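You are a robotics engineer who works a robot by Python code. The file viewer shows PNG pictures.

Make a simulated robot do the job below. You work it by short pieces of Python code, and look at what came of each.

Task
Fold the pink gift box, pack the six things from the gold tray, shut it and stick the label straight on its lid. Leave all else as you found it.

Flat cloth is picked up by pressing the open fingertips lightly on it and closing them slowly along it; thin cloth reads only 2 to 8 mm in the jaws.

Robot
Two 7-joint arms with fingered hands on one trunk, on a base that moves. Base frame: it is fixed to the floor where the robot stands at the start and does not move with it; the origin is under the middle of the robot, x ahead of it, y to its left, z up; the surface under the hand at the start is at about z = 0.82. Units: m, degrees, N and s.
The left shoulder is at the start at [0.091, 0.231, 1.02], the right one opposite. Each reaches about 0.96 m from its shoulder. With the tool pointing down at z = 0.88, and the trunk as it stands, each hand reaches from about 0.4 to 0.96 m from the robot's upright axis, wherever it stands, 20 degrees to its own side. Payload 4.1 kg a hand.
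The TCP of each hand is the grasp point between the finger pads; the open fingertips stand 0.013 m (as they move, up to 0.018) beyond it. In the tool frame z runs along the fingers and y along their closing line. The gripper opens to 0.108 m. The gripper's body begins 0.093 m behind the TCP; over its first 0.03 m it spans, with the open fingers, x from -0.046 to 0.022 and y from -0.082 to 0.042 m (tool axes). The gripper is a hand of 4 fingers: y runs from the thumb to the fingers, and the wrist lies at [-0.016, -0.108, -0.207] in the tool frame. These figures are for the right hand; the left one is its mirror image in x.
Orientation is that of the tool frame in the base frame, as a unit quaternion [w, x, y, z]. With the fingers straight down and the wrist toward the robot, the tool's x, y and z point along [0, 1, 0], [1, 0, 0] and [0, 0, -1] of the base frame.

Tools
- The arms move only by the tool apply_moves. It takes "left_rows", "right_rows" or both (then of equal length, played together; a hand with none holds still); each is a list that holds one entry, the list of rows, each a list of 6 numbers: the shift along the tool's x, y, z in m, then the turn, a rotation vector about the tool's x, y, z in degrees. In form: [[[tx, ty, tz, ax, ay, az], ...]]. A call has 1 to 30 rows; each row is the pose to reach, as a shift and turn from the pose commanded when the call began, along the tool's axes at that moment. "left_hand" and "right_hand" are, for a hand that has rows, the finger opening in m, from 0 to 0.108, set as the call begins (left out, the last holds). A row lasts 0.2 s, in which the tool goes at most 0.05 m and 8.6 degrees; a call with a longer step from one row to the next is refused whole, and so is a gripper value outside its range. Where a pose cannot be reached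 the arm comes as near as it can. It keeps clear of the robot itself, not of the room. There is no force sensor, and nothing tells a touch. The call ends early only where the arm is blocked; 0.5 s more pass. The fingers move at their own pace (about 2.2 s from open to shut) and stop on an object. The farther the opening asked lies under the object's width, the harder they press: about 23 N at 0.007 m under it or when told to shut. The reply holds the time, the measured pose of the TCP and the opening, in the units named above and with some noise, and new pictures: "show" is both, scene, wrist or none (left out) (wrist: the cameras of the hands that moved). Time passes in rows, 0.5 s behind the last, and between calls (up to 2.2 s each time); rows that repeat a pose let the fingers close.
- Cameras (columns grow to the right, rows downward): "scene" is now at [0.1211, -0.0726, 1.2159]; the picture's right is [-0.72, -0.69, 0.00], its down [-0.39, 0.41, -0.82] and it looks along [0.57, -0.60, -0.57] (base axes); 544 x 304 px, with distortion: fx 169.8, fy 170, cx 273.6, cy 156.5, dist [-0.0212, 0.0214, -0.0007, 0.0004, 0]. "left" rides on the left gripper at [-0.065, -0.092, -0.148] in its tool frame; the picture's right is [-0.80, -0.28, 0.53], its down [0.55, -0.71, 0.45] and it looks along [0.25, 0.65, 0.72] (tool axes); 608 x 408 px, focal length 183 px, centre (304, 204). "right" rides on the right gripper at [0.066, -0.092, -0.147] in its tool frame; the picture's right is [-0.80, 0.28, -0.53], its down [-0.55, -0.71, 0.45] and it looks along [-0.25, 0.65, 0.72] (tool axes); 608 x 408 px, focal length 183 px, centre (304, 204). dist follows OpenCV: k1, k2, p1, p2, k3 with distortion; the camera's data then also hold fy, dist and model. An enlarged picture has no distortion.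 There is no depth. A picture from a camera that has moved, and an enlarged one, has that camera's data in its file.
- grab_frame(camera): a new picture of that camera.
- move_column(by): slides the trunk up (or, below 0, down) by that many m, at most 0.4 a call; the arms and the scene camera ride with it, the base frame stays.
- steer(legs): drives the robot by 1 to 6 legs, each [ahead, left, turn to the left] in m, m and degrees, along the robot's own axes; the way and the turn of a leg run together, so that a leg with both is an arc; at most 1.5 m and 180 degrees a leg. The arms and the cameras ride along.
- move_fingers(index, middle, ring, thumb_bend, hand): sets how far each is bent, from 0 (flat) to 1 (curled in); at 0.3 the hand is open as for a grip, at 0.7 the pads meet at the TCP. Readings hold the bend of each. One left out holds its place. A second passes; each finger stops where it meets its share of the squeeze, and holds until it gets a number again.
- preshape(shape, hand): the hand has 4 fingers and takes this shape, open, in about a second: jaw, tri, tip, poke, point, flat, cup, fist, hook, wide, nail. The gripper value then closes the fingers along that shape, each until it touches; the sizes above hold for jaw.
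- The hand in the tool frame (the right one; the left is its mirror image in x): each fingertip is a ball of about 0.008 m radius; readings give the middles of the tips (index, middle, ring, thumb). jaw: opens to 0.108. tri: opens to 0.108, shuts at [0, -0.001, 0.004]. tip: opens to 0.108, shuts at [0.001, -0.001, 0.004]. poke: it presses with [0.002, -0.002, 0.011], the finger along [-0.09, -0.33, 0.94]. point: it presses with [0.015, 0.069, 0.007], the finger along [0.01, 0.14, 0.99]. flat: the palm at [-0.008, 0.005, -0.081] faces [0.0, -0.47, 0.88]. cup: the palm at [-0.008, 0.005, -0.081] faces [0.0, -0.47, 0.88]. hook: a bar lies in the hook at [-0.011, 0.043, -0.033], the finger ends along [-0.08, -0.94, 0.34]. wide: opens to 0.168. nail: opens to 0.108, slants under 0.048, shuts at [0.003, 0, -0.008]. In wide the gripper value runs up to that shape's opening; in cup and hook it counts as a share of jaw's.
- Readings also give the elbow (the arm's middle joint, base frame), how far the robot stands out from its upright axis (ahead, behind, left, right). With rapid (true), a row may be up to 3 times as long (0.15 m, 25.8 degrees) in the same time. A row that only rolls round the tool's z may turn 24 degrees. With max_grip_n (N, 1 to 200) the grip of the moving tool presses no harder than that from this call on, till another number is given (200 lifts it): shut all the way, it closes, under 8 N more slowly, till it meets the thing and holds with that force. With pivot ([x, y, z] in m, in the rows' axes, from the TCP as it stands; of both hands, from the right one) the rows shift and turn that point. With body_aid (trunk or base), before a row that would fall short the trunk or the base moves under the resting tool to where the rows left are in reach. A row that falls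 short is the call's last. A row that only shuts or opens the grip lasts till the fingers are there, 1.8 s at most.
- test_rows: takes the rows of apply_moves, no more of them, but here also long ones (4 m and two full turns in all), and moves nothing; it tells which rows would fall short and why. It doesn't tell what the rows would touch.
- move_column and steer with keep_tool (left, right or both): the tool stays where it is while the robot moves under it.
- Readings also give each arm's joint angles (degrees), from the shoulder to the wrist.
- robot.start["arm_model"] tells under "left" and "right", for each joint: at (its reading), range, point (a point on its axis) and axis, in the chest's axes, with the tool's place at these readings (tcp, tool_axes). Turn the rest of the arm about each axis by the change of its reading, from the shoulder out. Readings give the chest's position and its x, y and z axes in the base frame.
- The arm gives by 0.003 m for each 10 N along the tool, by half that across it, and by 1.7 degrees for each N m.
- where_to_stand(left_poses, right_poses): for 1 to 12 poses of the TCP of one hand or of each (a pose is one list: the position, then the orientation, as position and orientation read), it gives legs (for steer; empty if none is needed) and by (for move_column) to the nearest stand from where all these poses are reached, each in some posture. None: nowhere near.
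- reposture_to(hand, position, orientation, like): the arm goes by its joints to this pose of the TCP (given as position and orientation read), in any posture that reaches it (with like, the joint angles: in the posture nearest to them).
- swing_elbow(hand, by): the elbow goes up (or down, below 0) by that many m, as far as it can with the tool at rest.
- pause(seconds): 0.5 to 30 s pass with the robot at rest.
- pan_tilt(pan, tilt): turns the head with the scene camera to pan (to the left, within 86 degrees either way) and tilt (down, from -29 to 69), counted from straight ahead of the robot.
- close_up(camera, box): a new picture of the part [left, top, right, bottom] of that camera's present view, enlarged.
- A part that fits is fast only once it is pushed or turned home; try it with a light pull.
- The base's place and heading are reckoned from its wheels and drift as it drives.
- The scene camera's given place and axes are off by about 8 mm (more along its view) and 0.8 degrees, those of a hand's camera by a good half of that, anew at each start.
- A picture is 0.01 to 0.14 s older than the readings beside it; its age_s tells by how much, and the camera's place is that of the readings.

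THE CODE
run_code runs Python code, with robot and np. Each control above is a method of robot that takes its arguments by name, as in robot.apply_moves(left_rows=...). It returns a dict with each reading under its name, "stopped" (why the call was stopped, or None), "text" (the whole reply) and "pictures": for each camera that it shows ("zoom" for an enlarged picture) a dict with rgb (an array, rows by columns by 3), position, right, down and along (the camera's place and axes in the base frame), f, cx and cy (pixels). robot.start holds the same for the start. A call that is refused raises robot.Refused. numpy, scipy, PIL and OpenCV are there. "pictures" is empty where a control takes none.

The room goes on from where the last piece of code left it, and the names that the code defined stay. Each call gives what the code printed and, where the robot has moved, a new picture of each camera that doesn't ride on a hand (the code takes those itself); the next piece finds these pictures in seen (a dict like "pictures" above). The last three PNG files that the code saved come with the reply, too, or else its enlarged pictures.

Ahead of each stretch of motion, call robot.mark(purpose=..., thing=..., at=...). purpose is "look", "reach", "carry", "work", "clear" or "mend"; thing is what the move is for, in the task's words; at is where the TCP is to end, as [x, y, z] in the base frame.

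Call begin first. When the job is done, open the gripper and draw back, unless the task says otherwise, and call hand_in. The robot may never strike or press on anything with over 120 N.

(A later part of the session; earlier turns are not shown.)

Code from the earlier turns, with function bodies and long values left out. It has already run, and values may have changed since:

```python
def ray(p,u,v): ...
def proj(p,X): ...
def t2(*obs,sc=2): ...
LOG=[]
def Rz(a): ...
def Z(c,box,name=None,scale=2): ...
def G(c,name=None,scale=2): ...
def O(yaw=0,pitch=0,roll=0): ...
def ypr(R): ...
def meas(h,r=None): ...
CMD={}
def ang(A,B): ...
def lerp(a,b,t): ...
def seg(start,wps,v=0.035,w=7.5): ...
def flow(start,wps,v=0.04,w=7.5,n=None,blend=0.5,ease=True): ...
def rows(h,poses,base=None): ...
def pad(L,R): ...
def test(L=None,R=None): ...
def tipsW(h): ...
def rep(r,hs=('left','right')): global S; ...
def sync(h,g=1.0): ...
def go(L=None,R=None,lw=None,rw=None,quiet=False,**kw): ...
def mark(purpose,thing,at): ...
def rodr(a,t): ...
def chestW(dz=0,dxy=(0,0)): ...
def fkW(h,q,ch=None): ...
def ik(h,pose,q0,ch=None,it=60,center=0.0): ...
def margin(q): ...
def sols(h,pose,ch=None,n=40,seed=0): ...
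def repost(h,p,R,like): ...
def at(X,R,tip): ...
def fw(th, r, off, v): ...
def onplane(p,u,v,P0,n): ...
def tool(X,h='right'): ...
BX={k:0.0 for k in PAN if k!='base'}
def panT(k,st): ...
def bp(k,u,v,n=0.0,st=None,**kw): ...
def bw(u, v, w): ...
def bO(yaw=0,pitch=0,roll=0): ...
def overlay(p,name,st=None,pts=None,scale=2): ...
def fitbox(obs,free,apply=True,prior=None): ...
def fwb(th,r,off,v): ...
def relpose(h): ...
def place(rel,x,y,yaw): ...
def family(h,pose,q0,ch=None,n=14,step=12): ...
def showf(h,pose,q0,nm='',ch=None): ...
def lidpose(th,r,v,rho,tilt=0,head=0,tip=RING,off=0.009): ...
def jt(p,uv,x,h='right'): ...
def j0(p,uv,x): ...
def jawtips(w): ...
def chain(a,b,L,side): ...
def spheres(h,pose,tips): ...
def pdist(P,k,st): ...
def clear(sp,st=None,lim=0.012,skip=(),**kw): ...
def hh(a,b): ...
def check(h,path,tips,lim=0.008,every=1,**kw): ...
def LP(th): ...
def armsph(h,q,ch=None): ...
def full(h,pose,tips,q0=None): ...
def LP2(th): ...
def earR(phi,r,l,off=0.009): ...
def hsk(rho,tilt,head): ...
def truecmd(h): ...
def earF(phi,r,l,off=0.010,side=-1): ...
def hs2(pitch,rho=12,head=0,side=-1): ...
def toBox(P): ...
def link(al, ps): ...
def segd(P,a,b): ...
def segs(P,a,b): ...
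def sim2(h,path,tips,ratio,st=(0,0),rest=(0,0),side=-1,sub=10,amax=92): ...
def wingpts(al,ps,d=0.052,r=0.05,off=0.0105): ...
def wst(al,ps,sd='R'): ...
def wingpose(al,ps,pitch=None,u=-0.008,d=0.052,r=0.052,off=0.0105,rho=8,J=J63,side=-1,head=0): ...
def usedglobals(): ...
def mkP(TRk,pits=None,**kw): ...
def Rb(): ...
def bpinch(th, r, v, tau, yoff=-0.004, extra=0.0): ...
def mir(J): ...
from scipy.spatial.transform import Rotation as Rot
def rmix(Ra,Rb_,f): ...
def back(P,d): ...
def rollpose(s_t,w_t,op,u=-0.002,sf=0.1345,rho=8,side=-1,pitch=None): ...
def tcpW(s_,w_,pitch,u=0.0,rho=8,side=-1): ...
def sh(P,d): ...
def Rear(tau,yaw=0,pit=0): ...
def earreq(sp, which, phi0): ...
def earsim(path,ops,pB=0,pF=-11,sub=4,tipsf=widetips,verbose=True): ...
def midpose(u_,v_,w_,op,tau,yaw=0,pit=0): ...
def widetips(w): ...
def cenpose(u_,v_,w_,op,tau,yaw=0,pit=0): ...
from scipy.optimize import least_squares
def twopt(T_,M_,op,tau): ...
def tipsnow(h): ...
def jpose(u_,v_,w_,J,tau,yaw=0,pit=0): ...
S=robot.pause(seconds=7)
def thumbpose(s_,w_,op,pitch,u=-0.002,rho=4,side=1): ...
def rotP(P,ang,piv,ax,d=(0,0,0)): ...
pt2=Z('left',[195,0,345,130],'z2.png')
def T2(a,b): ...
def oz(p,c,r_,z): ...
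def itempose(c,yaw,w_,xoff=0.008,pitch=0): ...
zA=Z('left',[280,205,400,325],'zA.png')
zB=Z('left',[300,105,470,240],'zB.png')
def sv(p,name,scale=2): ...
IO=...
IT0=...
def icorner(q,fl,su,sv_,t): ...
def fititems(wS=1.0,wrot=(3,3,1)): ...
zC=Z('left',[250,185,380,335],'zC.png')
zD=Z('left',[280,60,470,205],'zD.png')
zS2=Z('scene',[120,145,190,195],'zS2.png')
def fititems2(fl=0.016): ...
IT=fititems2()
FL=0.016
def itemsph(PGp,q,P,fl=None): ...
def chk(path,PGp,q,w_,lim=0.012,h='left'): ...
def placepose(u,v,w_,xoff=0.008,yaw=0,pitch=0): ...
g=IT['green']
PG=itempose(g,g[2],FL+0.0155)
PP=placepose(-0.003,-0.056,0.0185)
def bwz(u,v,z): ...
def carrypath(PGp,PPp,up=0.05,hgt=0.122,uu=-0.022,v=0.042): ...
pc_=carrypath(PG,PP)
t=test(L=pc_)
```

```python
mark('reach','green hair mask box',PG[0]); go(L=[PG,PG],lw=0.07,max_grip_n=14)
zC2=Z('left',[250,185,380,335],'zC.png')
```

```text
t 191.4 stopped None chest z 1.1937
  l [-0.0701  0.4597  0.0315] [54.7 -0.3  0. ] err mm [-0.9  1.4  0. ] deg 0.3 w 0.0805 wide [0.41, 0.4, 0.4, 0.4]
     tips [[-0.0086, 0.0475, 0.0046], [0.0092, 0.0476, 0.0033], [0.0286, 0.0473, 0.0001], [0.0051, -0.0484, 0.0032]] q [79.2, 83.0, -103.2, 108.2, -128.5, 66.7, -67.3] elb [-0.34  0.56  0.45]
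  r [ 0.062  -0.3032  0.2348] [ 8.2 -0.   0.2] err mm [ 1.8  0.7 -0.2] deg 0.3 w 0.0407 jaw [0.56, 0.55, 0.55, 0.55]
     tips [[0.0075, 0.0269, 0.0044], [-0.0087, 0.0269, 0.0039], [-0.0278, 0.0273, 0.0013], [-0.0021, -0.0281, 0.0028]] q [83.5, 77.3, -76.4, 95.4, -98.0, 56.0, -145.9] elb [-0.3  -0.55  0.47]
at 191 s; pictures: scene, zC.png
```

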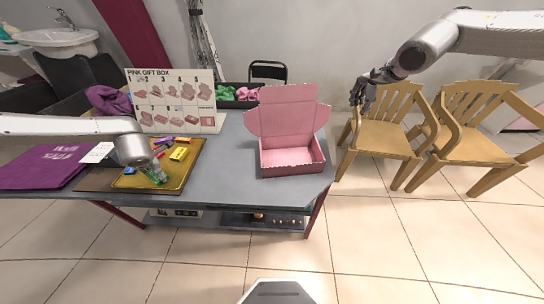

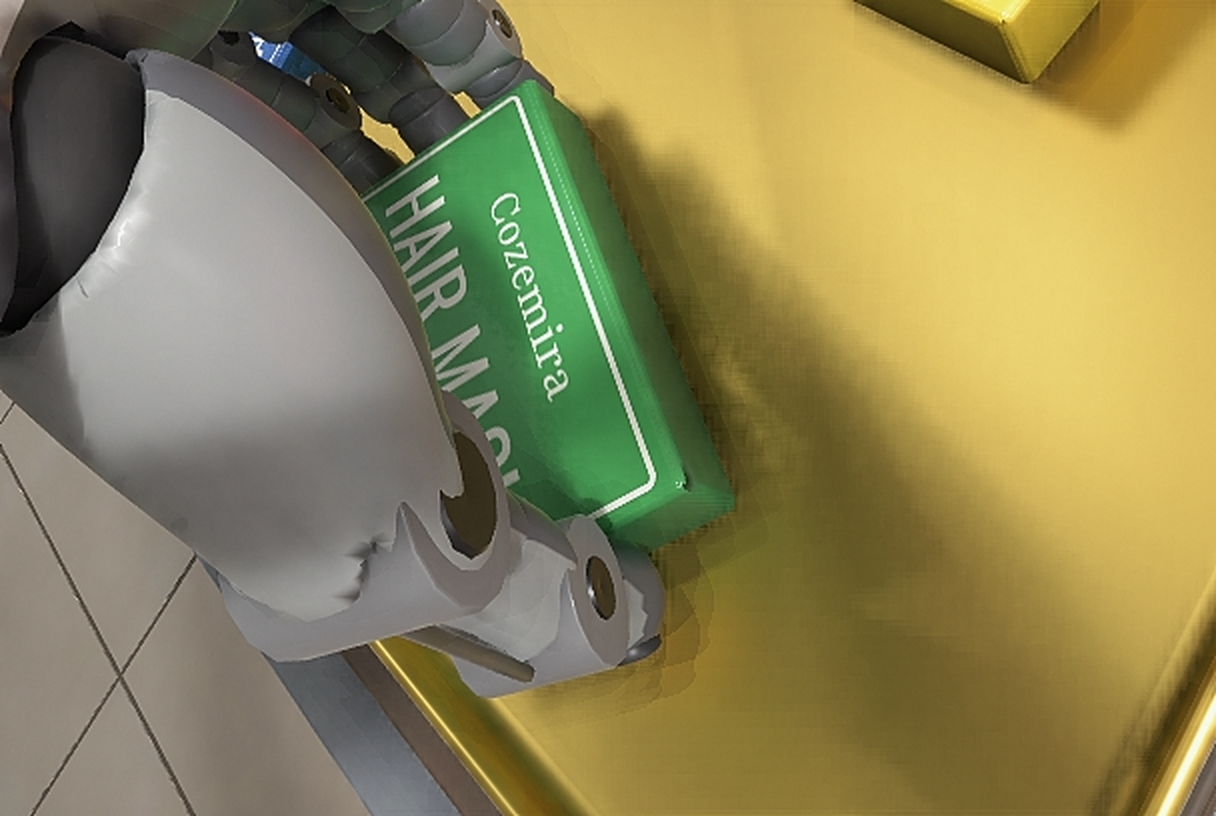

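```python
PP=placepose(-0.003,-0.056,0.018)
pc_=carrypath(PG,PP)
mark('carry','green hair mask box',PP[0]); go(L=pc_)
pl3=G('left','l.png'); zb=Z('scene',[230,95,350,190],'zb.png')
```

```text
t 196.5 stopped None chest z 1.1939
  l [ 0.0193 -0.1333  0.018 ] [ 6.2 -0.2 -0.2] err mm [-0.3  0.4  0. ] deg 0.3 w 0.0812 wide [0.41, 0.4, 0.41, 0.4]
     tips [[-0.0092, 0.0472, 0.005], [0.0088, 0.0478, 0.0044], [0.0268, 0.0483, -0.0001], [0.0063, -0.049, 0.0037]] q [90.6, 13.6, -94.0, 75.4, -124.6, 70.0, -81.5] elb [-0.14  0.17  0.38]
  r [ 0.0628 -0.3046  0.2338] [ 8.2 -0.1  0.2] err mm [ 2.6 -0.7 -1.2] deg 0.3 w 0.0407 jaw [0.56, 0.55, 0.55, 0.55]
     tips [[0.0075, 0.0269, 0.0044], [-0.0087, 0.0269, 0.0039], [-0.0278, 0.0273, 0.0013], [-0.0021, -0.0281, 0.0028]] q [85.3, 77.4, -78.9, 95.6, -97.5, 55.0, -145.4] elb [-0.3  -0.55  0.48]
at 196 s; pictures: scene, l.png, zb.png
```

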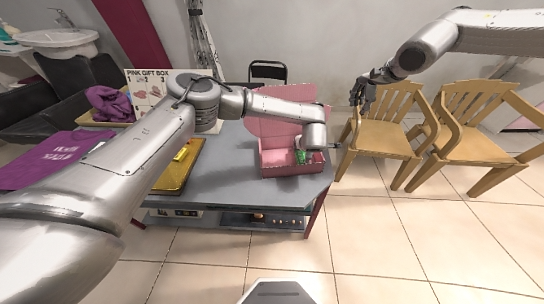

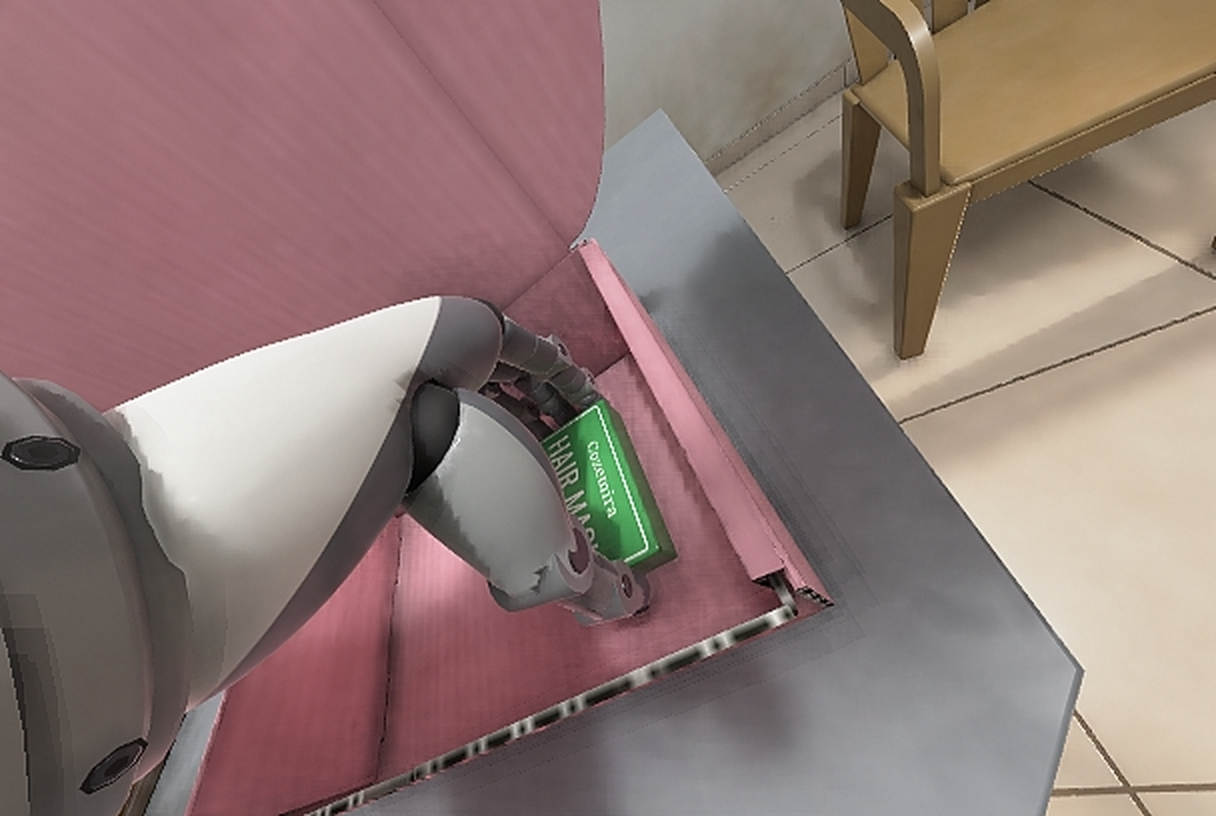

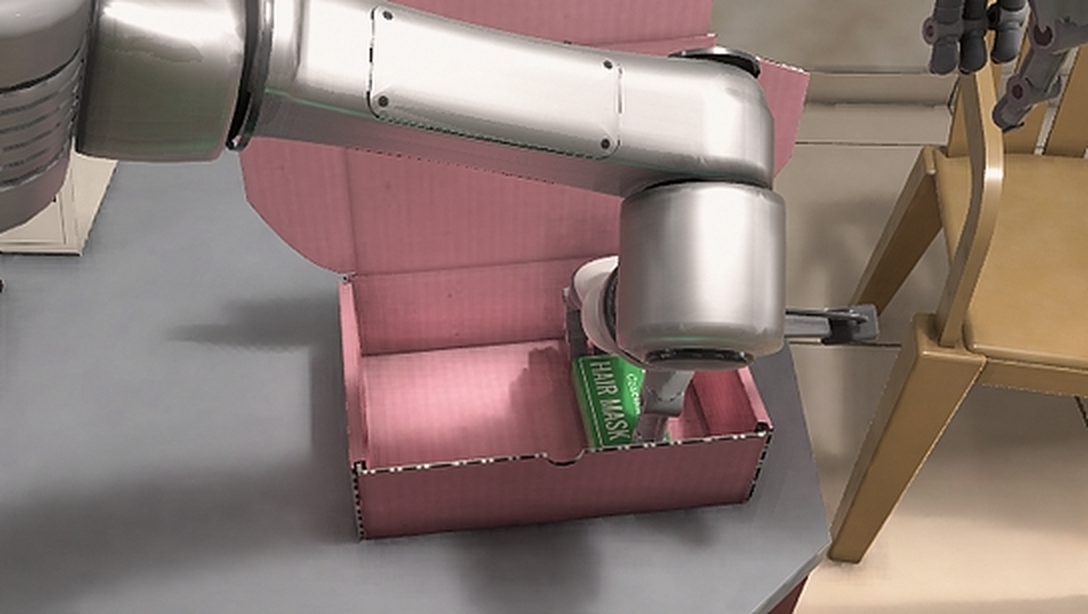

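```python
def retpath(PPp,PGp,hgt=0.115,uu=-0.022,v=0.045,above=0.055):
    b=toBox(PPp[0])
    return [PPp]+flow(PPp,[sh(PPp,(0,0,0.04)),(bwz(0.5*(uu+b[0]),b[1]+0.012,hgt),PPp[1]),(bwz(uu-0.005,0.20,hgt),rmix(PPp[1],PGp[1],0.25)),sh(PGp,(0,0,above+0.02)),sh(PGp,(0,0,0.02)),PGp],v=v)
def itemclear(P,w_,skip=(),h='left',lim=0.006):
    sp=spheres(h,P,mir(jawtips(w_))); out=[]
    for n,q in IT.items():
        if n in skip: continue
        a=np.radians(q[2]); e=np.array([np.cos(a),np.sin(a),0]); f=np.array([-np.sin(a),np.cos(a),0]); c=np.array([q[0],q[1],FL+q[5]/2])
        ds=[(np.linalg.norm(np.maximum(np.abs([(X-c)@e,(X-c)@f,(X-c)[2]])-q[3:6]/2,0))-r_,nm) for nm,X,r_ in sp]; d=min(ds)
        if d[0]<lim: out.append('%s~%s %.0f'%(n,d[1],d[0]*1000))
    return ' '.join(out)
y_=IT['yellow']; PG=itempose(y_,y_[2],FL+0.0155)
pa=retpath(PP,PG); print(len(pa)); chk(pa,PG,None,0.093,lim=0.008)
for i,P in enumerate(pa[-5:]): print(np.round(P[0],3),itemclear(P,0.093,skip=('green',),lim=0.012))
t=test(L=pa)
if 'short' not in t['text']:
    mark('reach','yellow hand soap',PG[0]); go(L=pa,lw=0.093)
    pl4=G('left','l.png')
```

```text
18
   0 [-0.003 -0.064  0.018] base~i8(in)4 table~i8 6
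[0.022 0.338 0.109] 
[0.033 0.381 0.107] 
[0.041 0.411 0.083] 
[0.041 0.411 0.047] yellow~m8 12
[0.041 0.411 0.032] yellow~t2 9
every row is in reach
left fingertips at the last pose, as now bent (base frame): [[0.695, -0.208, 0.846], [0.702, -0.192, 0.847], [0.709, -0.175, 0.851], [0.611, -0.158, 0.848]]
t 202.9 stopped None chest z 1.1902
  l [0.0396 0.4114 0.0406] [-12.    0.    0.4] err mm [-1.1  0.4  9.1] deg 0.9 w 0.094 wide [0.36, 0.36, 0.36, 0.35]
     tips [[-0.0092, 0.0551, 0.0058], [0.009, 0.0535, 0.0045], [0.0271, 0.0547, -0.0005], [0.0057, -0.0536, 0.0025]] q [61.5, 80.4, -82.5, 85.1, -89.9, 28.1, -171.6] elb [-0.35  0.56  0.39]
  r [ 0.0606 -0.3029  0.2357] [ 8.2 -0.   0.2] err mm [0.4 1.  0.7] deg 0.3 w 0.0407 jaw [0.56, 0.55, 0.55, 0.55]
     tips [[0.0075, 0.0269, 0.0044], [-0.0087, 0.0269, 0.0039], [-0.0278, 0.0273, 0.0013], [-0.0021, -0.0281, 0.0028]] q [84.7, 77.5, -77.8, 95.4, -97.4, 55.6, -145.9] elb [-0.3  -0.55  0.47]
at 203 s; pictures: scene, l.png
```

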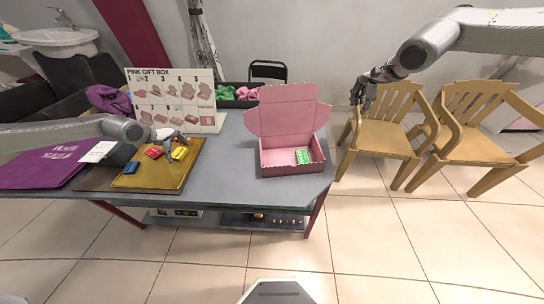

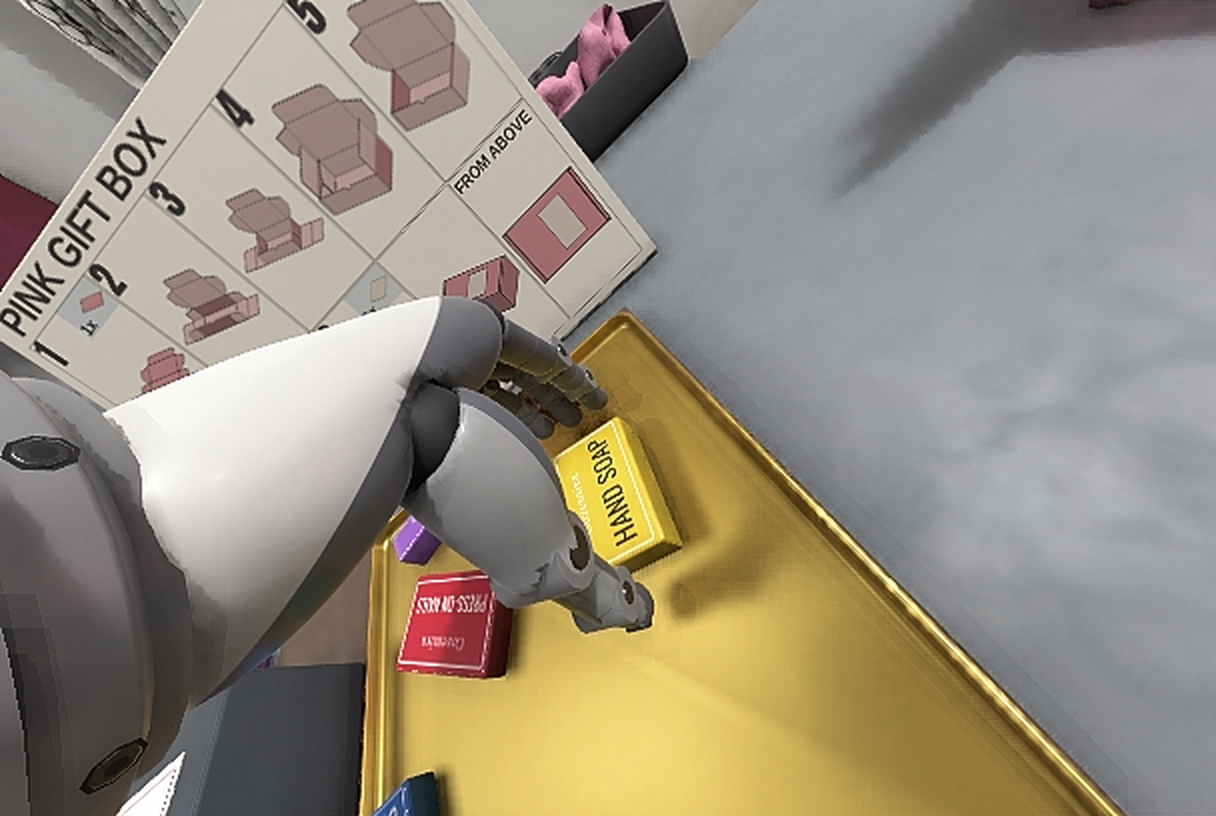

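```python
print(S['text'] if 'text' in S else LOG[-1]); print([ (j['range']) for j in robot.start['arm_model']['left']['joints']] if 'joints' in robot.start['arm_model']['left'] else robot.start['arm_model']['left'])
zE=Z('scene',[95,110,215,195],'zS.png'); zF=Z('left',[250,165,380,335],'zC.png')
```

```text
clock: 202.9
left_position: [0.6534, -0.1825, 0.8606]
left_orientation: [-0.002, 0.825, 0.564, 0.003]
left_grip_width: 0.094
left_shape: wide
left_bend: [0.36, 0.36, 0.36, 0.35]
left_fingertips: [[-0.0092, 0.0551, 0.0058], [0.009, 0.0535, 0.0045], [0.0271, 0.0547, -0.0005], [0.0057, -0.0536, 0.0025]]
left_joint angles: [61.5, 80.4, -82.5, 85.1, -89.9, 28.1, -171.6]
left_elbow: [0.2969, 0.0302, 1.2091]
left hand out of reach, approached as far as the arm can: row 18 (row 18: joint 7 at its end (1 is at the shoulder); short by 0.008 m and 1.0 degrees)
right_position: [0.5584, -0.8908, 1.0557]
right_orientation: [-0.001, 0.714, 0.7, 0.001]
right_grip_width: 0.0407
right_shape: jaw
right_bend: [0.56, 0.55, 0.55, 0.55]
right_fingertips: [[0.0075, 0.0269, 0.0044], [-0.0087, 0.0269, 0.0039], [-0.0278, 0.0273, 0.0013], [-0.0021, -0.0281, 0.0028]]
right_joint angles: [84.7, 77.5, -77.8, 95.4, -97.4, 55.6, -145.9]
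right_elbow: [0.1634, -1.0789, 1.2909]
left joints allow a turn about the tool's z of: [0.0, 0.0]
trunk travel left (down, up): [-0.699, 0.241]
robot x, y, heading: [-0.0511, -0.4974, -8.7]
stands out: [0.737, 0.289, 0.649, 0.618]
chest position: [-0.0507, -0.4983, 1.1902]
chest axes: [[0.9876, -0.1568, -0.0039], [0.1568, 0.9876, -0.0003], [0.0039, -0.0003, 1.0]]
head pan, tilt: [0.0, 48.1]
{'at': [106.73, 29.74, -63.67, 69.58, -108.89, 90.68, -119.14], 'range': [[-66.0, 170.0], [-23.0, 147.0], [-147.0, 147.0], [2.0, 144.0], [-164.0, 164.0], [-115.0, 115.0], [-172.0, 172.0]], 'point': [[0.0667, 0.1676, 0.0002], [0.0875, 0.2329, 0.0269], [0.1947, 0.2473, 0.0654], [0.4468, 0.25, 0.1617], [0.5139, 0.1723, 0.2019], [0.554, -0.0553, 0.2364], [0.5874, -0.0555, 0.1927]], 'axis': [[0.001, -0.9559, -0.2937], [-0.2908, -0.2813, 0.9145], [-0.9337, -0.1252, -0.3355], [0.3533, -0.1699, -0.9199], [-0.3803, 0.8724, -0.3072], [0.6943, 0.4887, 0.5283], [-0.6064, 0.002, 0.7951]], 'slides': [False, False, False, False, False, False, False], 'tcp': [0.6635, -0.0721, 0.0301], 'tool_axes': [[-0.0004, 1.0, -0.0028], [1.0, 0.0004, 0.0058], [0.0058, -0.0028, -1.0]]}
at 203 s; pictures: zS.png, zC.png
```

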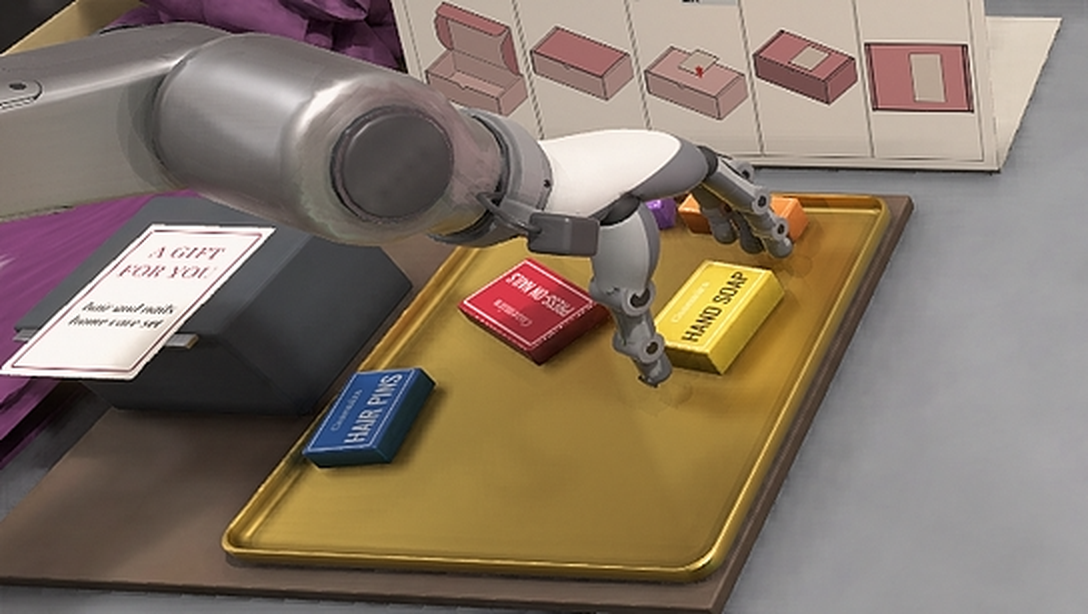

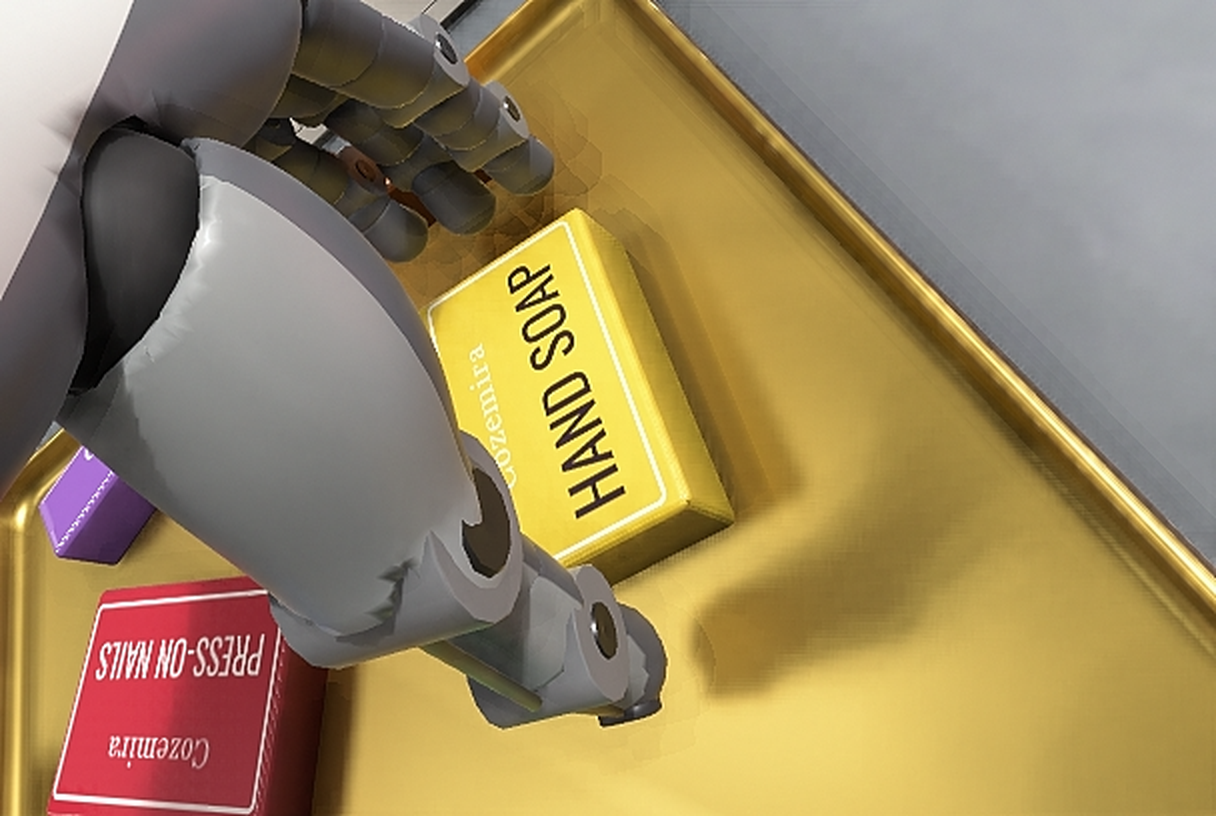

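```python
CMD['left']=truecmd('left'); print(np.round(CMD['left'][0],4),ypr(CMD['left'][1]))
q0=S['left_joint angles']
for yw,pt_,rl in ((-12.8,0,0),(-9,0,0),(-6,0,0),(-12.8,-4,0),(-12.8,4,0),(-12.8,0,4),(-12.8,0,-4),(-9,-3,0)):
    Rm=O(yw,pt_,rl); P=(np.array([y_[0],y_[1],FL+0.0165])-Rm@[0.008,0,0],Rm)
    q,e,_=ik('left',P,q0,it=100); print((yw,pt_,rl),np.round(q,0),np.round(e,4))
```

```text
[0.0393 0.4106 0.0394] [-12.2   0.1   0.5]
(-12.8, 0, 0) [  58.   80.  -79.   84.  -89.   29. -172.] 0.0124
(-9, 0, 0) [  62.   80.  -84.   85.  -94.   29. -165.] 0.0
(-6, 0, 0) [  64.   80.  -85.   86.  -99.   30. -157.] 0.0
(-12.8, -4, 0) [  57.   78.  -75.   82.  -89.   36. -172.] 0.0194
(-12.8, 4, 0) [  59.   81.  -82.   86.  -90.   23. -172.] 0.0027
(-12.8, 0, 4) [  63.   80.  -84.   86.  -98.   29. -166.] 0.0
(-12.8, 0, -4) [  42.   76.  -55.   81.  -89.   38. -172.] 0.0421
(-9, -3, 0) [  63.   79.  -84.   84.  -91.   32. -168.] 0.0
at 203 s; pictures: scene
```

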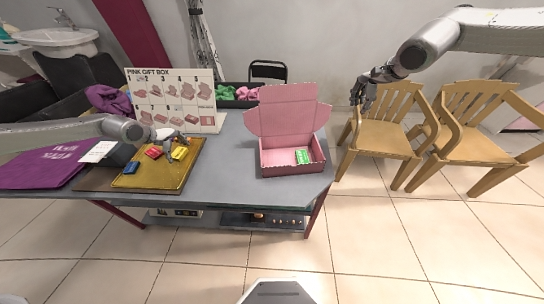

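```python
_rep0=rep
def rep(r,hs=('left','right')):
    _rep0(r,hs)
    for k in r:
        if 'reach' in k or 'short' in k: print('  !!!',k,r[k])
PG=itempose(y_,-8.5,FL+0.016)
mark('reach','yellow hand soap',PG[0]); go(L=[PG,PG,PG],lw=0.058,max_grip_n=14)
zF=Z('left',[250,165,380,335],'zC.png')
```

```text
t 204.7 stopped None chest z 1.1901
  l [0.0416 0.4113 0.0317] [-8.3 -0.1  0.1] err mm [ 0.4  0.4 -0.3] deg 0.2 w 0.0643 wide [0.47, 0.46, 0.46, 0.46]
     tips [[-0.009, 0.0392, 0.004], [0.0109, 0.0402, 0.0034], [0.0278, 0.0409, -0.0005], [0.0044, -0.0419, 0.0031]] q [62.3, 79.7, -83.5, 85.3, -95.6, 28.6, -163.0] elb [-0.34  0.56  0.39]
  r [ 0.061  -0.3029  0.2354] [ 8.2 -0.   0.2] err mm [0.8 1.  0.4] deg 0.3 w 0.0407 jaw [0.56, 0.55, 0.55, 0.55]
     tips [[0.0075, 0.0269, 0.0044], [-0.0087, 0.0269, 0.0039], [-0.0278, 0.0273, 0.0013], [-0.0021, -0.0281, 0.0028]] q [84.7, 77.5, -77.8, 95.4, -97.4, 55.6, -145.9] elb [-0.3  -0.55  0.47]
at 205 s; pictures: scene, zC.png
```

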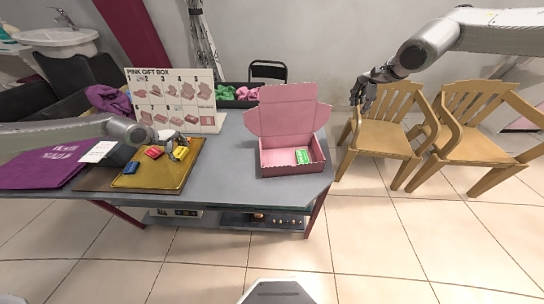

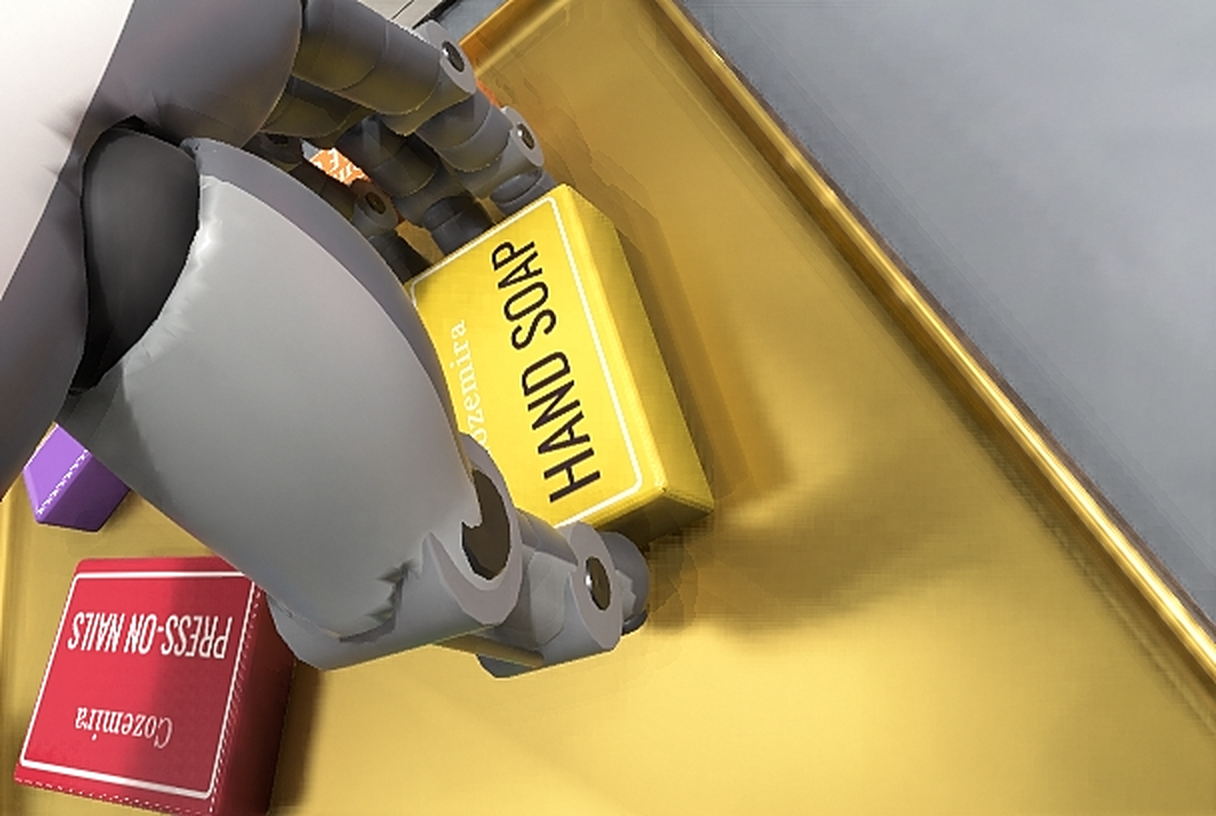

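```python
def intool(X,h='left'): P=meas(h); return P[1].T@(X-P[0])
for c,z in (((567,186),FL+0.0205),((662,486),FL+0.0205),((714,513),FL)): print(np.round(intool(oz(zF,*c,z)),4))
zb=Z('scene',[250,125,335,185],'zb.png'); zr_=Z('right',[0,130,200,300],'zr.png')
```

```text
[-0.0188  0.0363 -0.0049]
[-0.0144 -0.0328 -0.0048]
[-0.0146 -0.0338  0.0157]
at 205 s; pictures: zb.png, zr.png
```

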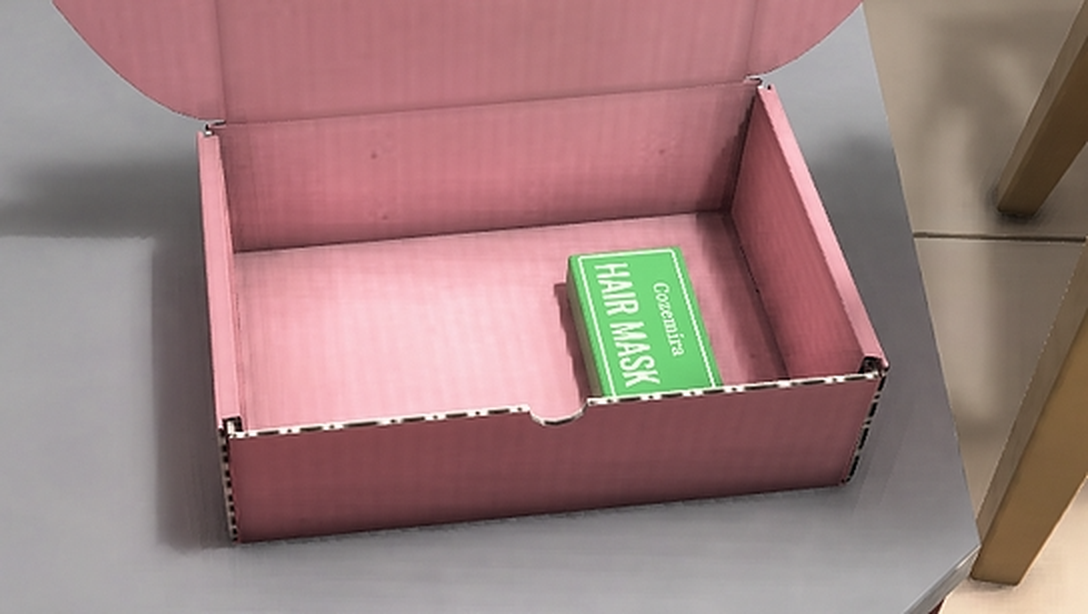

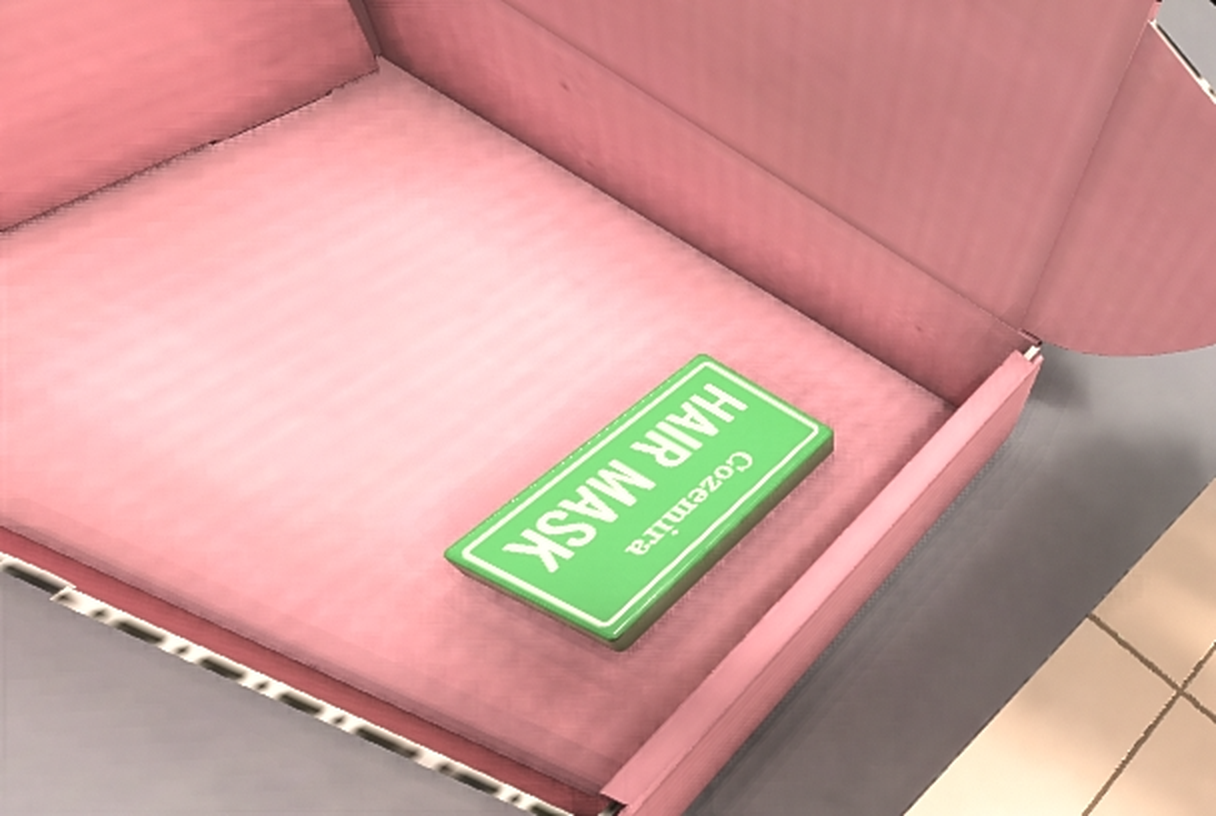

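```python
for c in ((701,353),(833,429),(617,640),(444,553)): print(np.round(toBox(oz(zr_,*c,0.0025+0.0185)),4))
for c in ((572,255),(680,247)): print(np.round(toBox(oz(zb,*c,0.0025+0.0185)),4))
# soap in tool: right edge x=-0.0165 at y=0, turned -3.6 deg (yaw) -> centre x=+0.0072
PP=placepose(-0.003,-0.002,0.0185,xoff=0.0072,yaw=3.6)
pc_=carrypath(PG,PP); print(len(pc_)); chk(pc_,PG,y_,0.068)
t=test(L=pc_)
```

```text
[ 0.0411 -0.0313  0.021 ]
[ 0.0412 -0.0795  0.021 ]
[-0.0428 -0.0803  0.021 ]
[-0.0425 -0.0307  0.021 ]
[ 0.0425 -0.0327  0.021 ]
[ 0.0414 -0.0807  0.021 ]
17
   16 [-0.003 -0.009  0.018] base~item(in)0 table~item 2
every row is in reach
left fingertips at the last pose, as now bent (base frame): [[0.588, -0.671, 0.834], [0.589, -0.652, 0.834], [0.59, -0.634, 0.838], [0.507, -0.659, 0.835]]
at 205 s; pictures: scene
```

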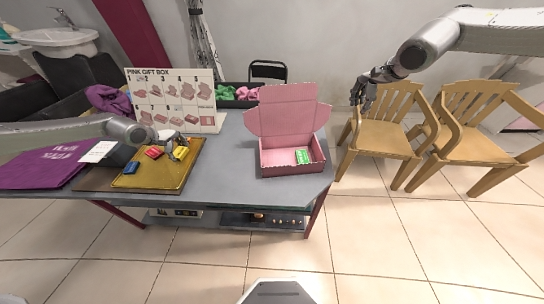

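```python
mark('carry','yellow hand soap',PP[0]); go(L=pc_)
zb=Z('scene',[250,125,335,185],'zb.png'); zr_=Z('right',[0,130,200,300],'zr.png')
r_=IT['red']; PGn=itempose(r_,r_[2],FL+0.0138)
pa=retpath(PP,PGn); print(len(pa)); chk(pa,PG,None,0.094,lim=0.008)
for i,P in enumerate(pa[-5:]): print(np.round(P[0],3),itemclear(P,0.094,skip=('green','yellow'),lim=0.012))
t=test(L=pa)
```

```text
t 208.6 stopped None chest z 1.1922
  l [ 0.016  -0.0817  0.0263] [ 9.5  0.3 -0. ] err mm [ 1.9 -2.5  7.8] deg 0.5 w 0.0639 wide [0.47, 0.46, 0.46, 0.46]
     tips [[-0.0089, 0.0387, 0.0037], [0.0109, 0.0402, 0.0034], [0.0282, 0.0393, 0.0], [0.0038, -0.0408, 0.0034]] q [81.2, 21.1, -82.0, 84.6, -134.4, 80.7, -84.6] elb [-0.14  0.23  0.34]
  r [ 0.0605 -0.3043  0.2351] [8.2 0.1 0.1] err mm [ 0.3 -0.4  0.1] deg 0.3 w 0.0407 jaw [0.56, 0.55, 0.55, 0.55]
     tips [[0.0075, 0.0269, 0.0044], [-0.0087, 0.0269, 0.0039], [-0.0278, 0.0273, 0.0013], [-0.0021, -0.0281, 0.0028]] q [84.6, 77.4, -77.8, 95.4, -97.6, 55.5, -145.8] elb [-0.3  -0.55  0.47]
20
   0 [-0.003 -0.009  0.018] base~i8(in)4 table~i8 6
[0.044 0.465 0.107] 
[0.054 0.507 0.105] 
[0.06  0.535 0.08 ] 
[0.06  0.535 0.045] purple~i8 11
[0.06  0.535 0.03 ] red~t3 9 purple~i7 10
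every row is in reach
left fingertips at the last pose, as now bent (base frame): [[0.725, -0.041, 0.846], [0.712, -0.027, 0.846], [0.699, -0.015, 0.85], [0.664, -0.093, 0.847]]
at 209 s; pictures: scene, zb.png, zr.png
```

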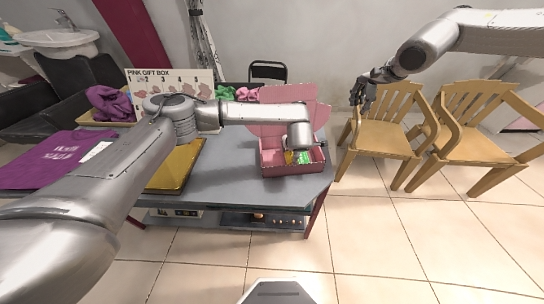

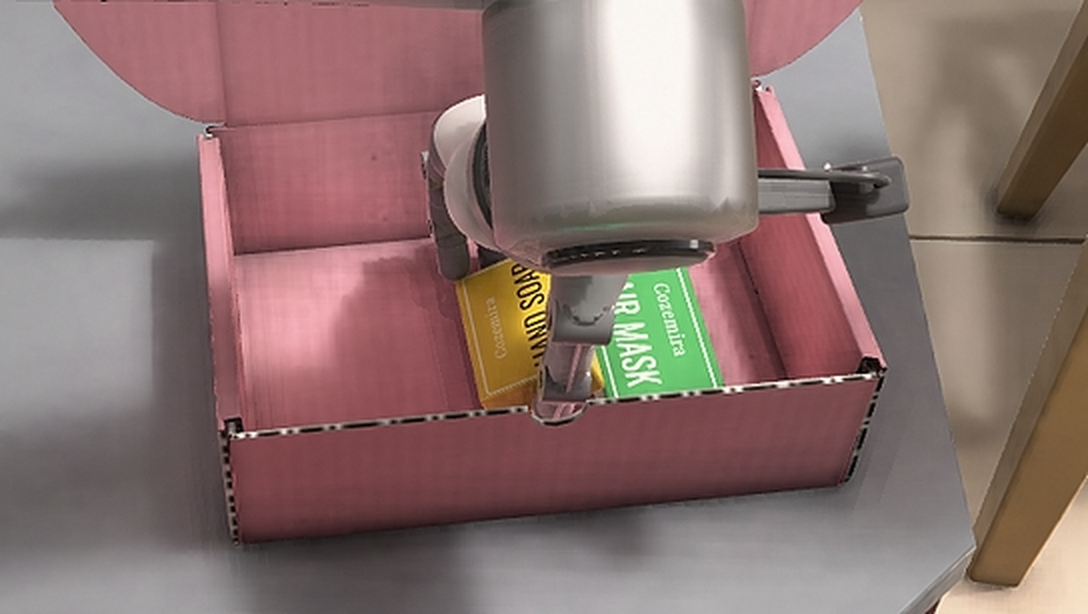

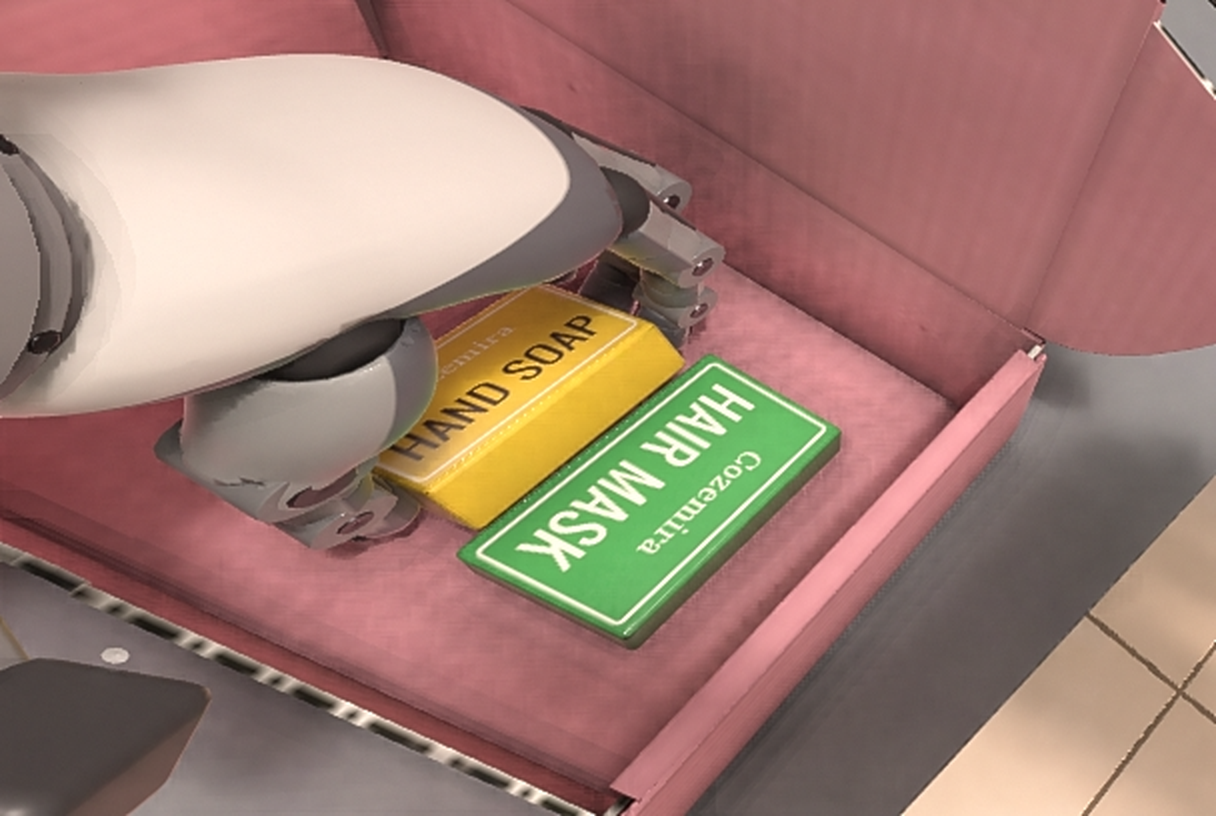

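```python
for c in ((683,357),(478,530)): print('right bottom edge',np.round(toBox(oz(zr_,*c,0.021)),4))
for c in ((708,354),(840,430),(628,638),(457,553)): print('green',np.round(toBox(oz(zr_,*c,0.021)),4))
print(np.round(toBox(meas('left')[0]),4))
zF=Z('left',[250,165,380,335],'zC.png')
```

```text
right bottom edge [ 0.0374 -0.029   0.021 ]
right bottom edge [-0.0335 -0.0318  0.021 ]
green [ 0.0424 -0.0333  0.021 ]
green [ 0.0425 -0.0818  0.021 ]
green [-0.0408 -0.0824  0.021 ]
green [-0.0407 -0.0332  0.021 ]
[-0.0009 -0.0119  0.0263]
at 209 s; pictures: zC.png
```

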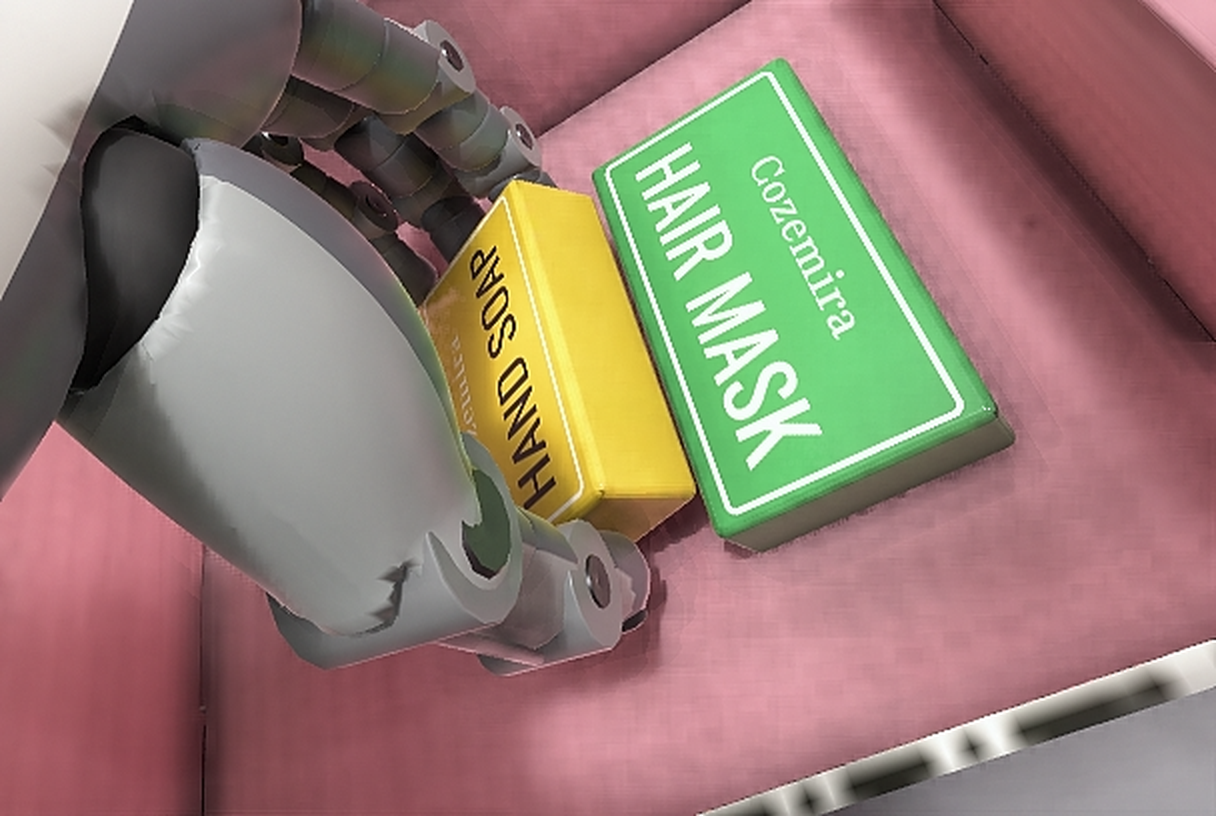

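```python
A1=t2((zF,590,196),(zr_,683,357));A2=t2((zF,694,494),(zr_,478,530));A3=t2((zF,514,180),(zr_,648,322));A4=t2((zF,598,493),(zr_,424,493))
for a in (A1,A2,A3,A4): print(np.round(toBox(a[0]),4),a[1])
for a in (t2((zF,780,58),(zr_,840,430)),t2((zF,594,172),(zr_,708,354)),t2((zF,995,411),(zr_,628,638)),t2((zF,722,536),(zr_,457,553))): print('g',np.round(toBox(a[0]),4),a[1])
print(S['text'])
```

```text
[ 0.0379 -0.0283  0.0193] [0.0, 0.0]
[-0.0323 -0.0275  0.0127] [0.001, 0.001]
[ 0.0356 -0.0208  0.0398] [0.0005, 0.0005]
[-0.0333 -0.0196  0.0356] [0.0014, 0.0014]
g [ 0.0434 -0.0809  0.019 ] [0.0005, 0.0005]
g [ 0.043  -0.032   0.0196] [0.0007, 0.0007]
g [-0.0401 -0.0803  0.012 ] [0.0002, 0.0002]
g [-0.0392 -0.0271  0.0063] [0.0004, 0.0004]
clock: 208.6
left_position: [0.5503, -0.6653, 0.8463]
left_orientation: [0.002, 0.706, 0.708, 0.002]
left_grip_width: 0.0639
left_shape: wide
left_bend: [0.47, 0.46, 0.46, 0.46]
left_fingertips: [[-0.0089, 0.0387, 0.0037], [0.0109, 0.0402, 0.0034], [0.0282, 0.0393, 0.0], [0.0038, -0.0408, 0.0034]]
left_joint angles: [81.2, 21.1, -82.0, 84.6, -134.4, 80.7, -84.6]
left_elbow: [0.4466, -0.3297, 1.1582]
right_position: [0.5581, -0.8922, 1.0551]
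right_orientation: [0.0, 0.714, 0.7, 0.001]
right_grip_width: 0.0407
right_shape: jaw
right_bend: [0.56, 0.55, 0.55, 0.55]
right_fingertips: [[0.0075, 0.0269, 0.0044], [-0.0087, 0.0269, 0.0039], [-0.0278, 0.0273, 0.0013], [-0.0021, -0.0281, 0.0028]]
right_joint angles: [84.6, 77.4, -77.8, 95.4, -97.6, 55.5, -145.8]
right_elbow: [0.166, -1.0798, 1.293]
left joints allow a turn about the tool's z of: [60.0, -100.0]
trunk travel left (down, up): [-0.699, 0.241]
robot x, y, heading: [-0.0511, -0.4974, -8.7]
stands out: [0.736, 0.289, 0.321, 0.62]
chest position: [-0.0521, -0.499, 1.1922]
chest axes: [[0.9876, -0.1568, -0.0028], [0.1568, 0.9876, 0.001], [0.0026, -0.0015, 1.0]]
head pan, tilt: [0.0, 48.1]
at 209 s; pictures: none, as the robot has not moved
```

```python
PP2=(PP[0]+Rz(BX['yaw'])@np.array([0,0.004,0.0])+[0,0,0.0065],PP[1])
mark('carry','yellow hand soap',PP2[0]); go(L=[PP2])
pa=retpath(PP2,PGn); PG=PGn
mark('reach','red press-on nails box',PG[0]); go(L=pa,lw=0.094)
zF=Z('left',[250,165,380,335],'zC.png'); zr_=Z('right',[0,130,200,300],'zr.png')
```

```text
t 209.3 stopped None chest z 1.1915
  l [ 0.016  -0.0794  0.0265] [ 9.5  0.2 -0.2] err mm [ 2.3 -4.2  1.5] deg 0.4 w 0.0639 wide [0.47, 0.46, 0.46, 0.46]
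     tips [[-0.0089, 0.0387, 0.0037], [0.0091, 0.04, 0.0037], [0.0282, 0.0393, 0.0], [0.0038, -0.0408, 0.0034]] q [81.3, 21.8, -82.0, 85.7, -134.1, 80.9, -84.2] elb [-0.14  0.24  0.34]
  r [ 0.0616 -0.3056  0.2352] [ 8.2 -0.1  0.2] err mm [ 1.4 -1.7  0.2] deg 0.3 w 0.0407 jaw [0.56, 0.55, 0.55, 0.55]
     tips [[0.0075, 0.0269, 0.0044], [-0.0087, 0.0269, 0.0039], [-0.0278, 0.0273, 0.0013], [-0.0021, -0.0281, 0.0028]] q [84.7, 77.4, -77.8, 95.5, -97.6, 55.7, -145.7] elb [-0.3  -0.55  0.47]
t 214.7 stopped None chest z 1.1972
  l [0.0604 0.5352 0.031 ] [58.7 -0.   0.1] err mm [0.5 0.3 1.2] deg 0.2 w 0.0964 wide [0.35, 0.35, 0.35, 0.34]
     tips [[-0.0086, 0.054, 0.0042], [0.0093, 0.0541, 0.0037], [0.0285, 0.0551, -0.0001], [0.0076, -0.0554, 0.0032]] q [64.2, 73.0, -79.0, 74.3, -123.3, 64.2, -92.4] elb [-0.3   0.54  0.38]
  r [ 0.0618 -0.3035  0.2345] [ 8.2 -0.   0.2] err mm [ 1.6  0.4 -0.5] deg 0.3 w 0.0407 jaw [0.56, 0.55, 0.55, 0.55]
     tips [[0.0075, 0.0269, 0.0044], [-0.0087, 0.0269, 0.0039], [-0.0278, 0.0273, 0.0013], [-0.0021, -0.0281, 0.0028]] q [84.3, 77.4, -77.9, 95.6, -98.0, 55.1, -145.5] elb [-0.3  -0.55  0.47]
at 215 s; pictures: scene, zC.png, zr.png
```

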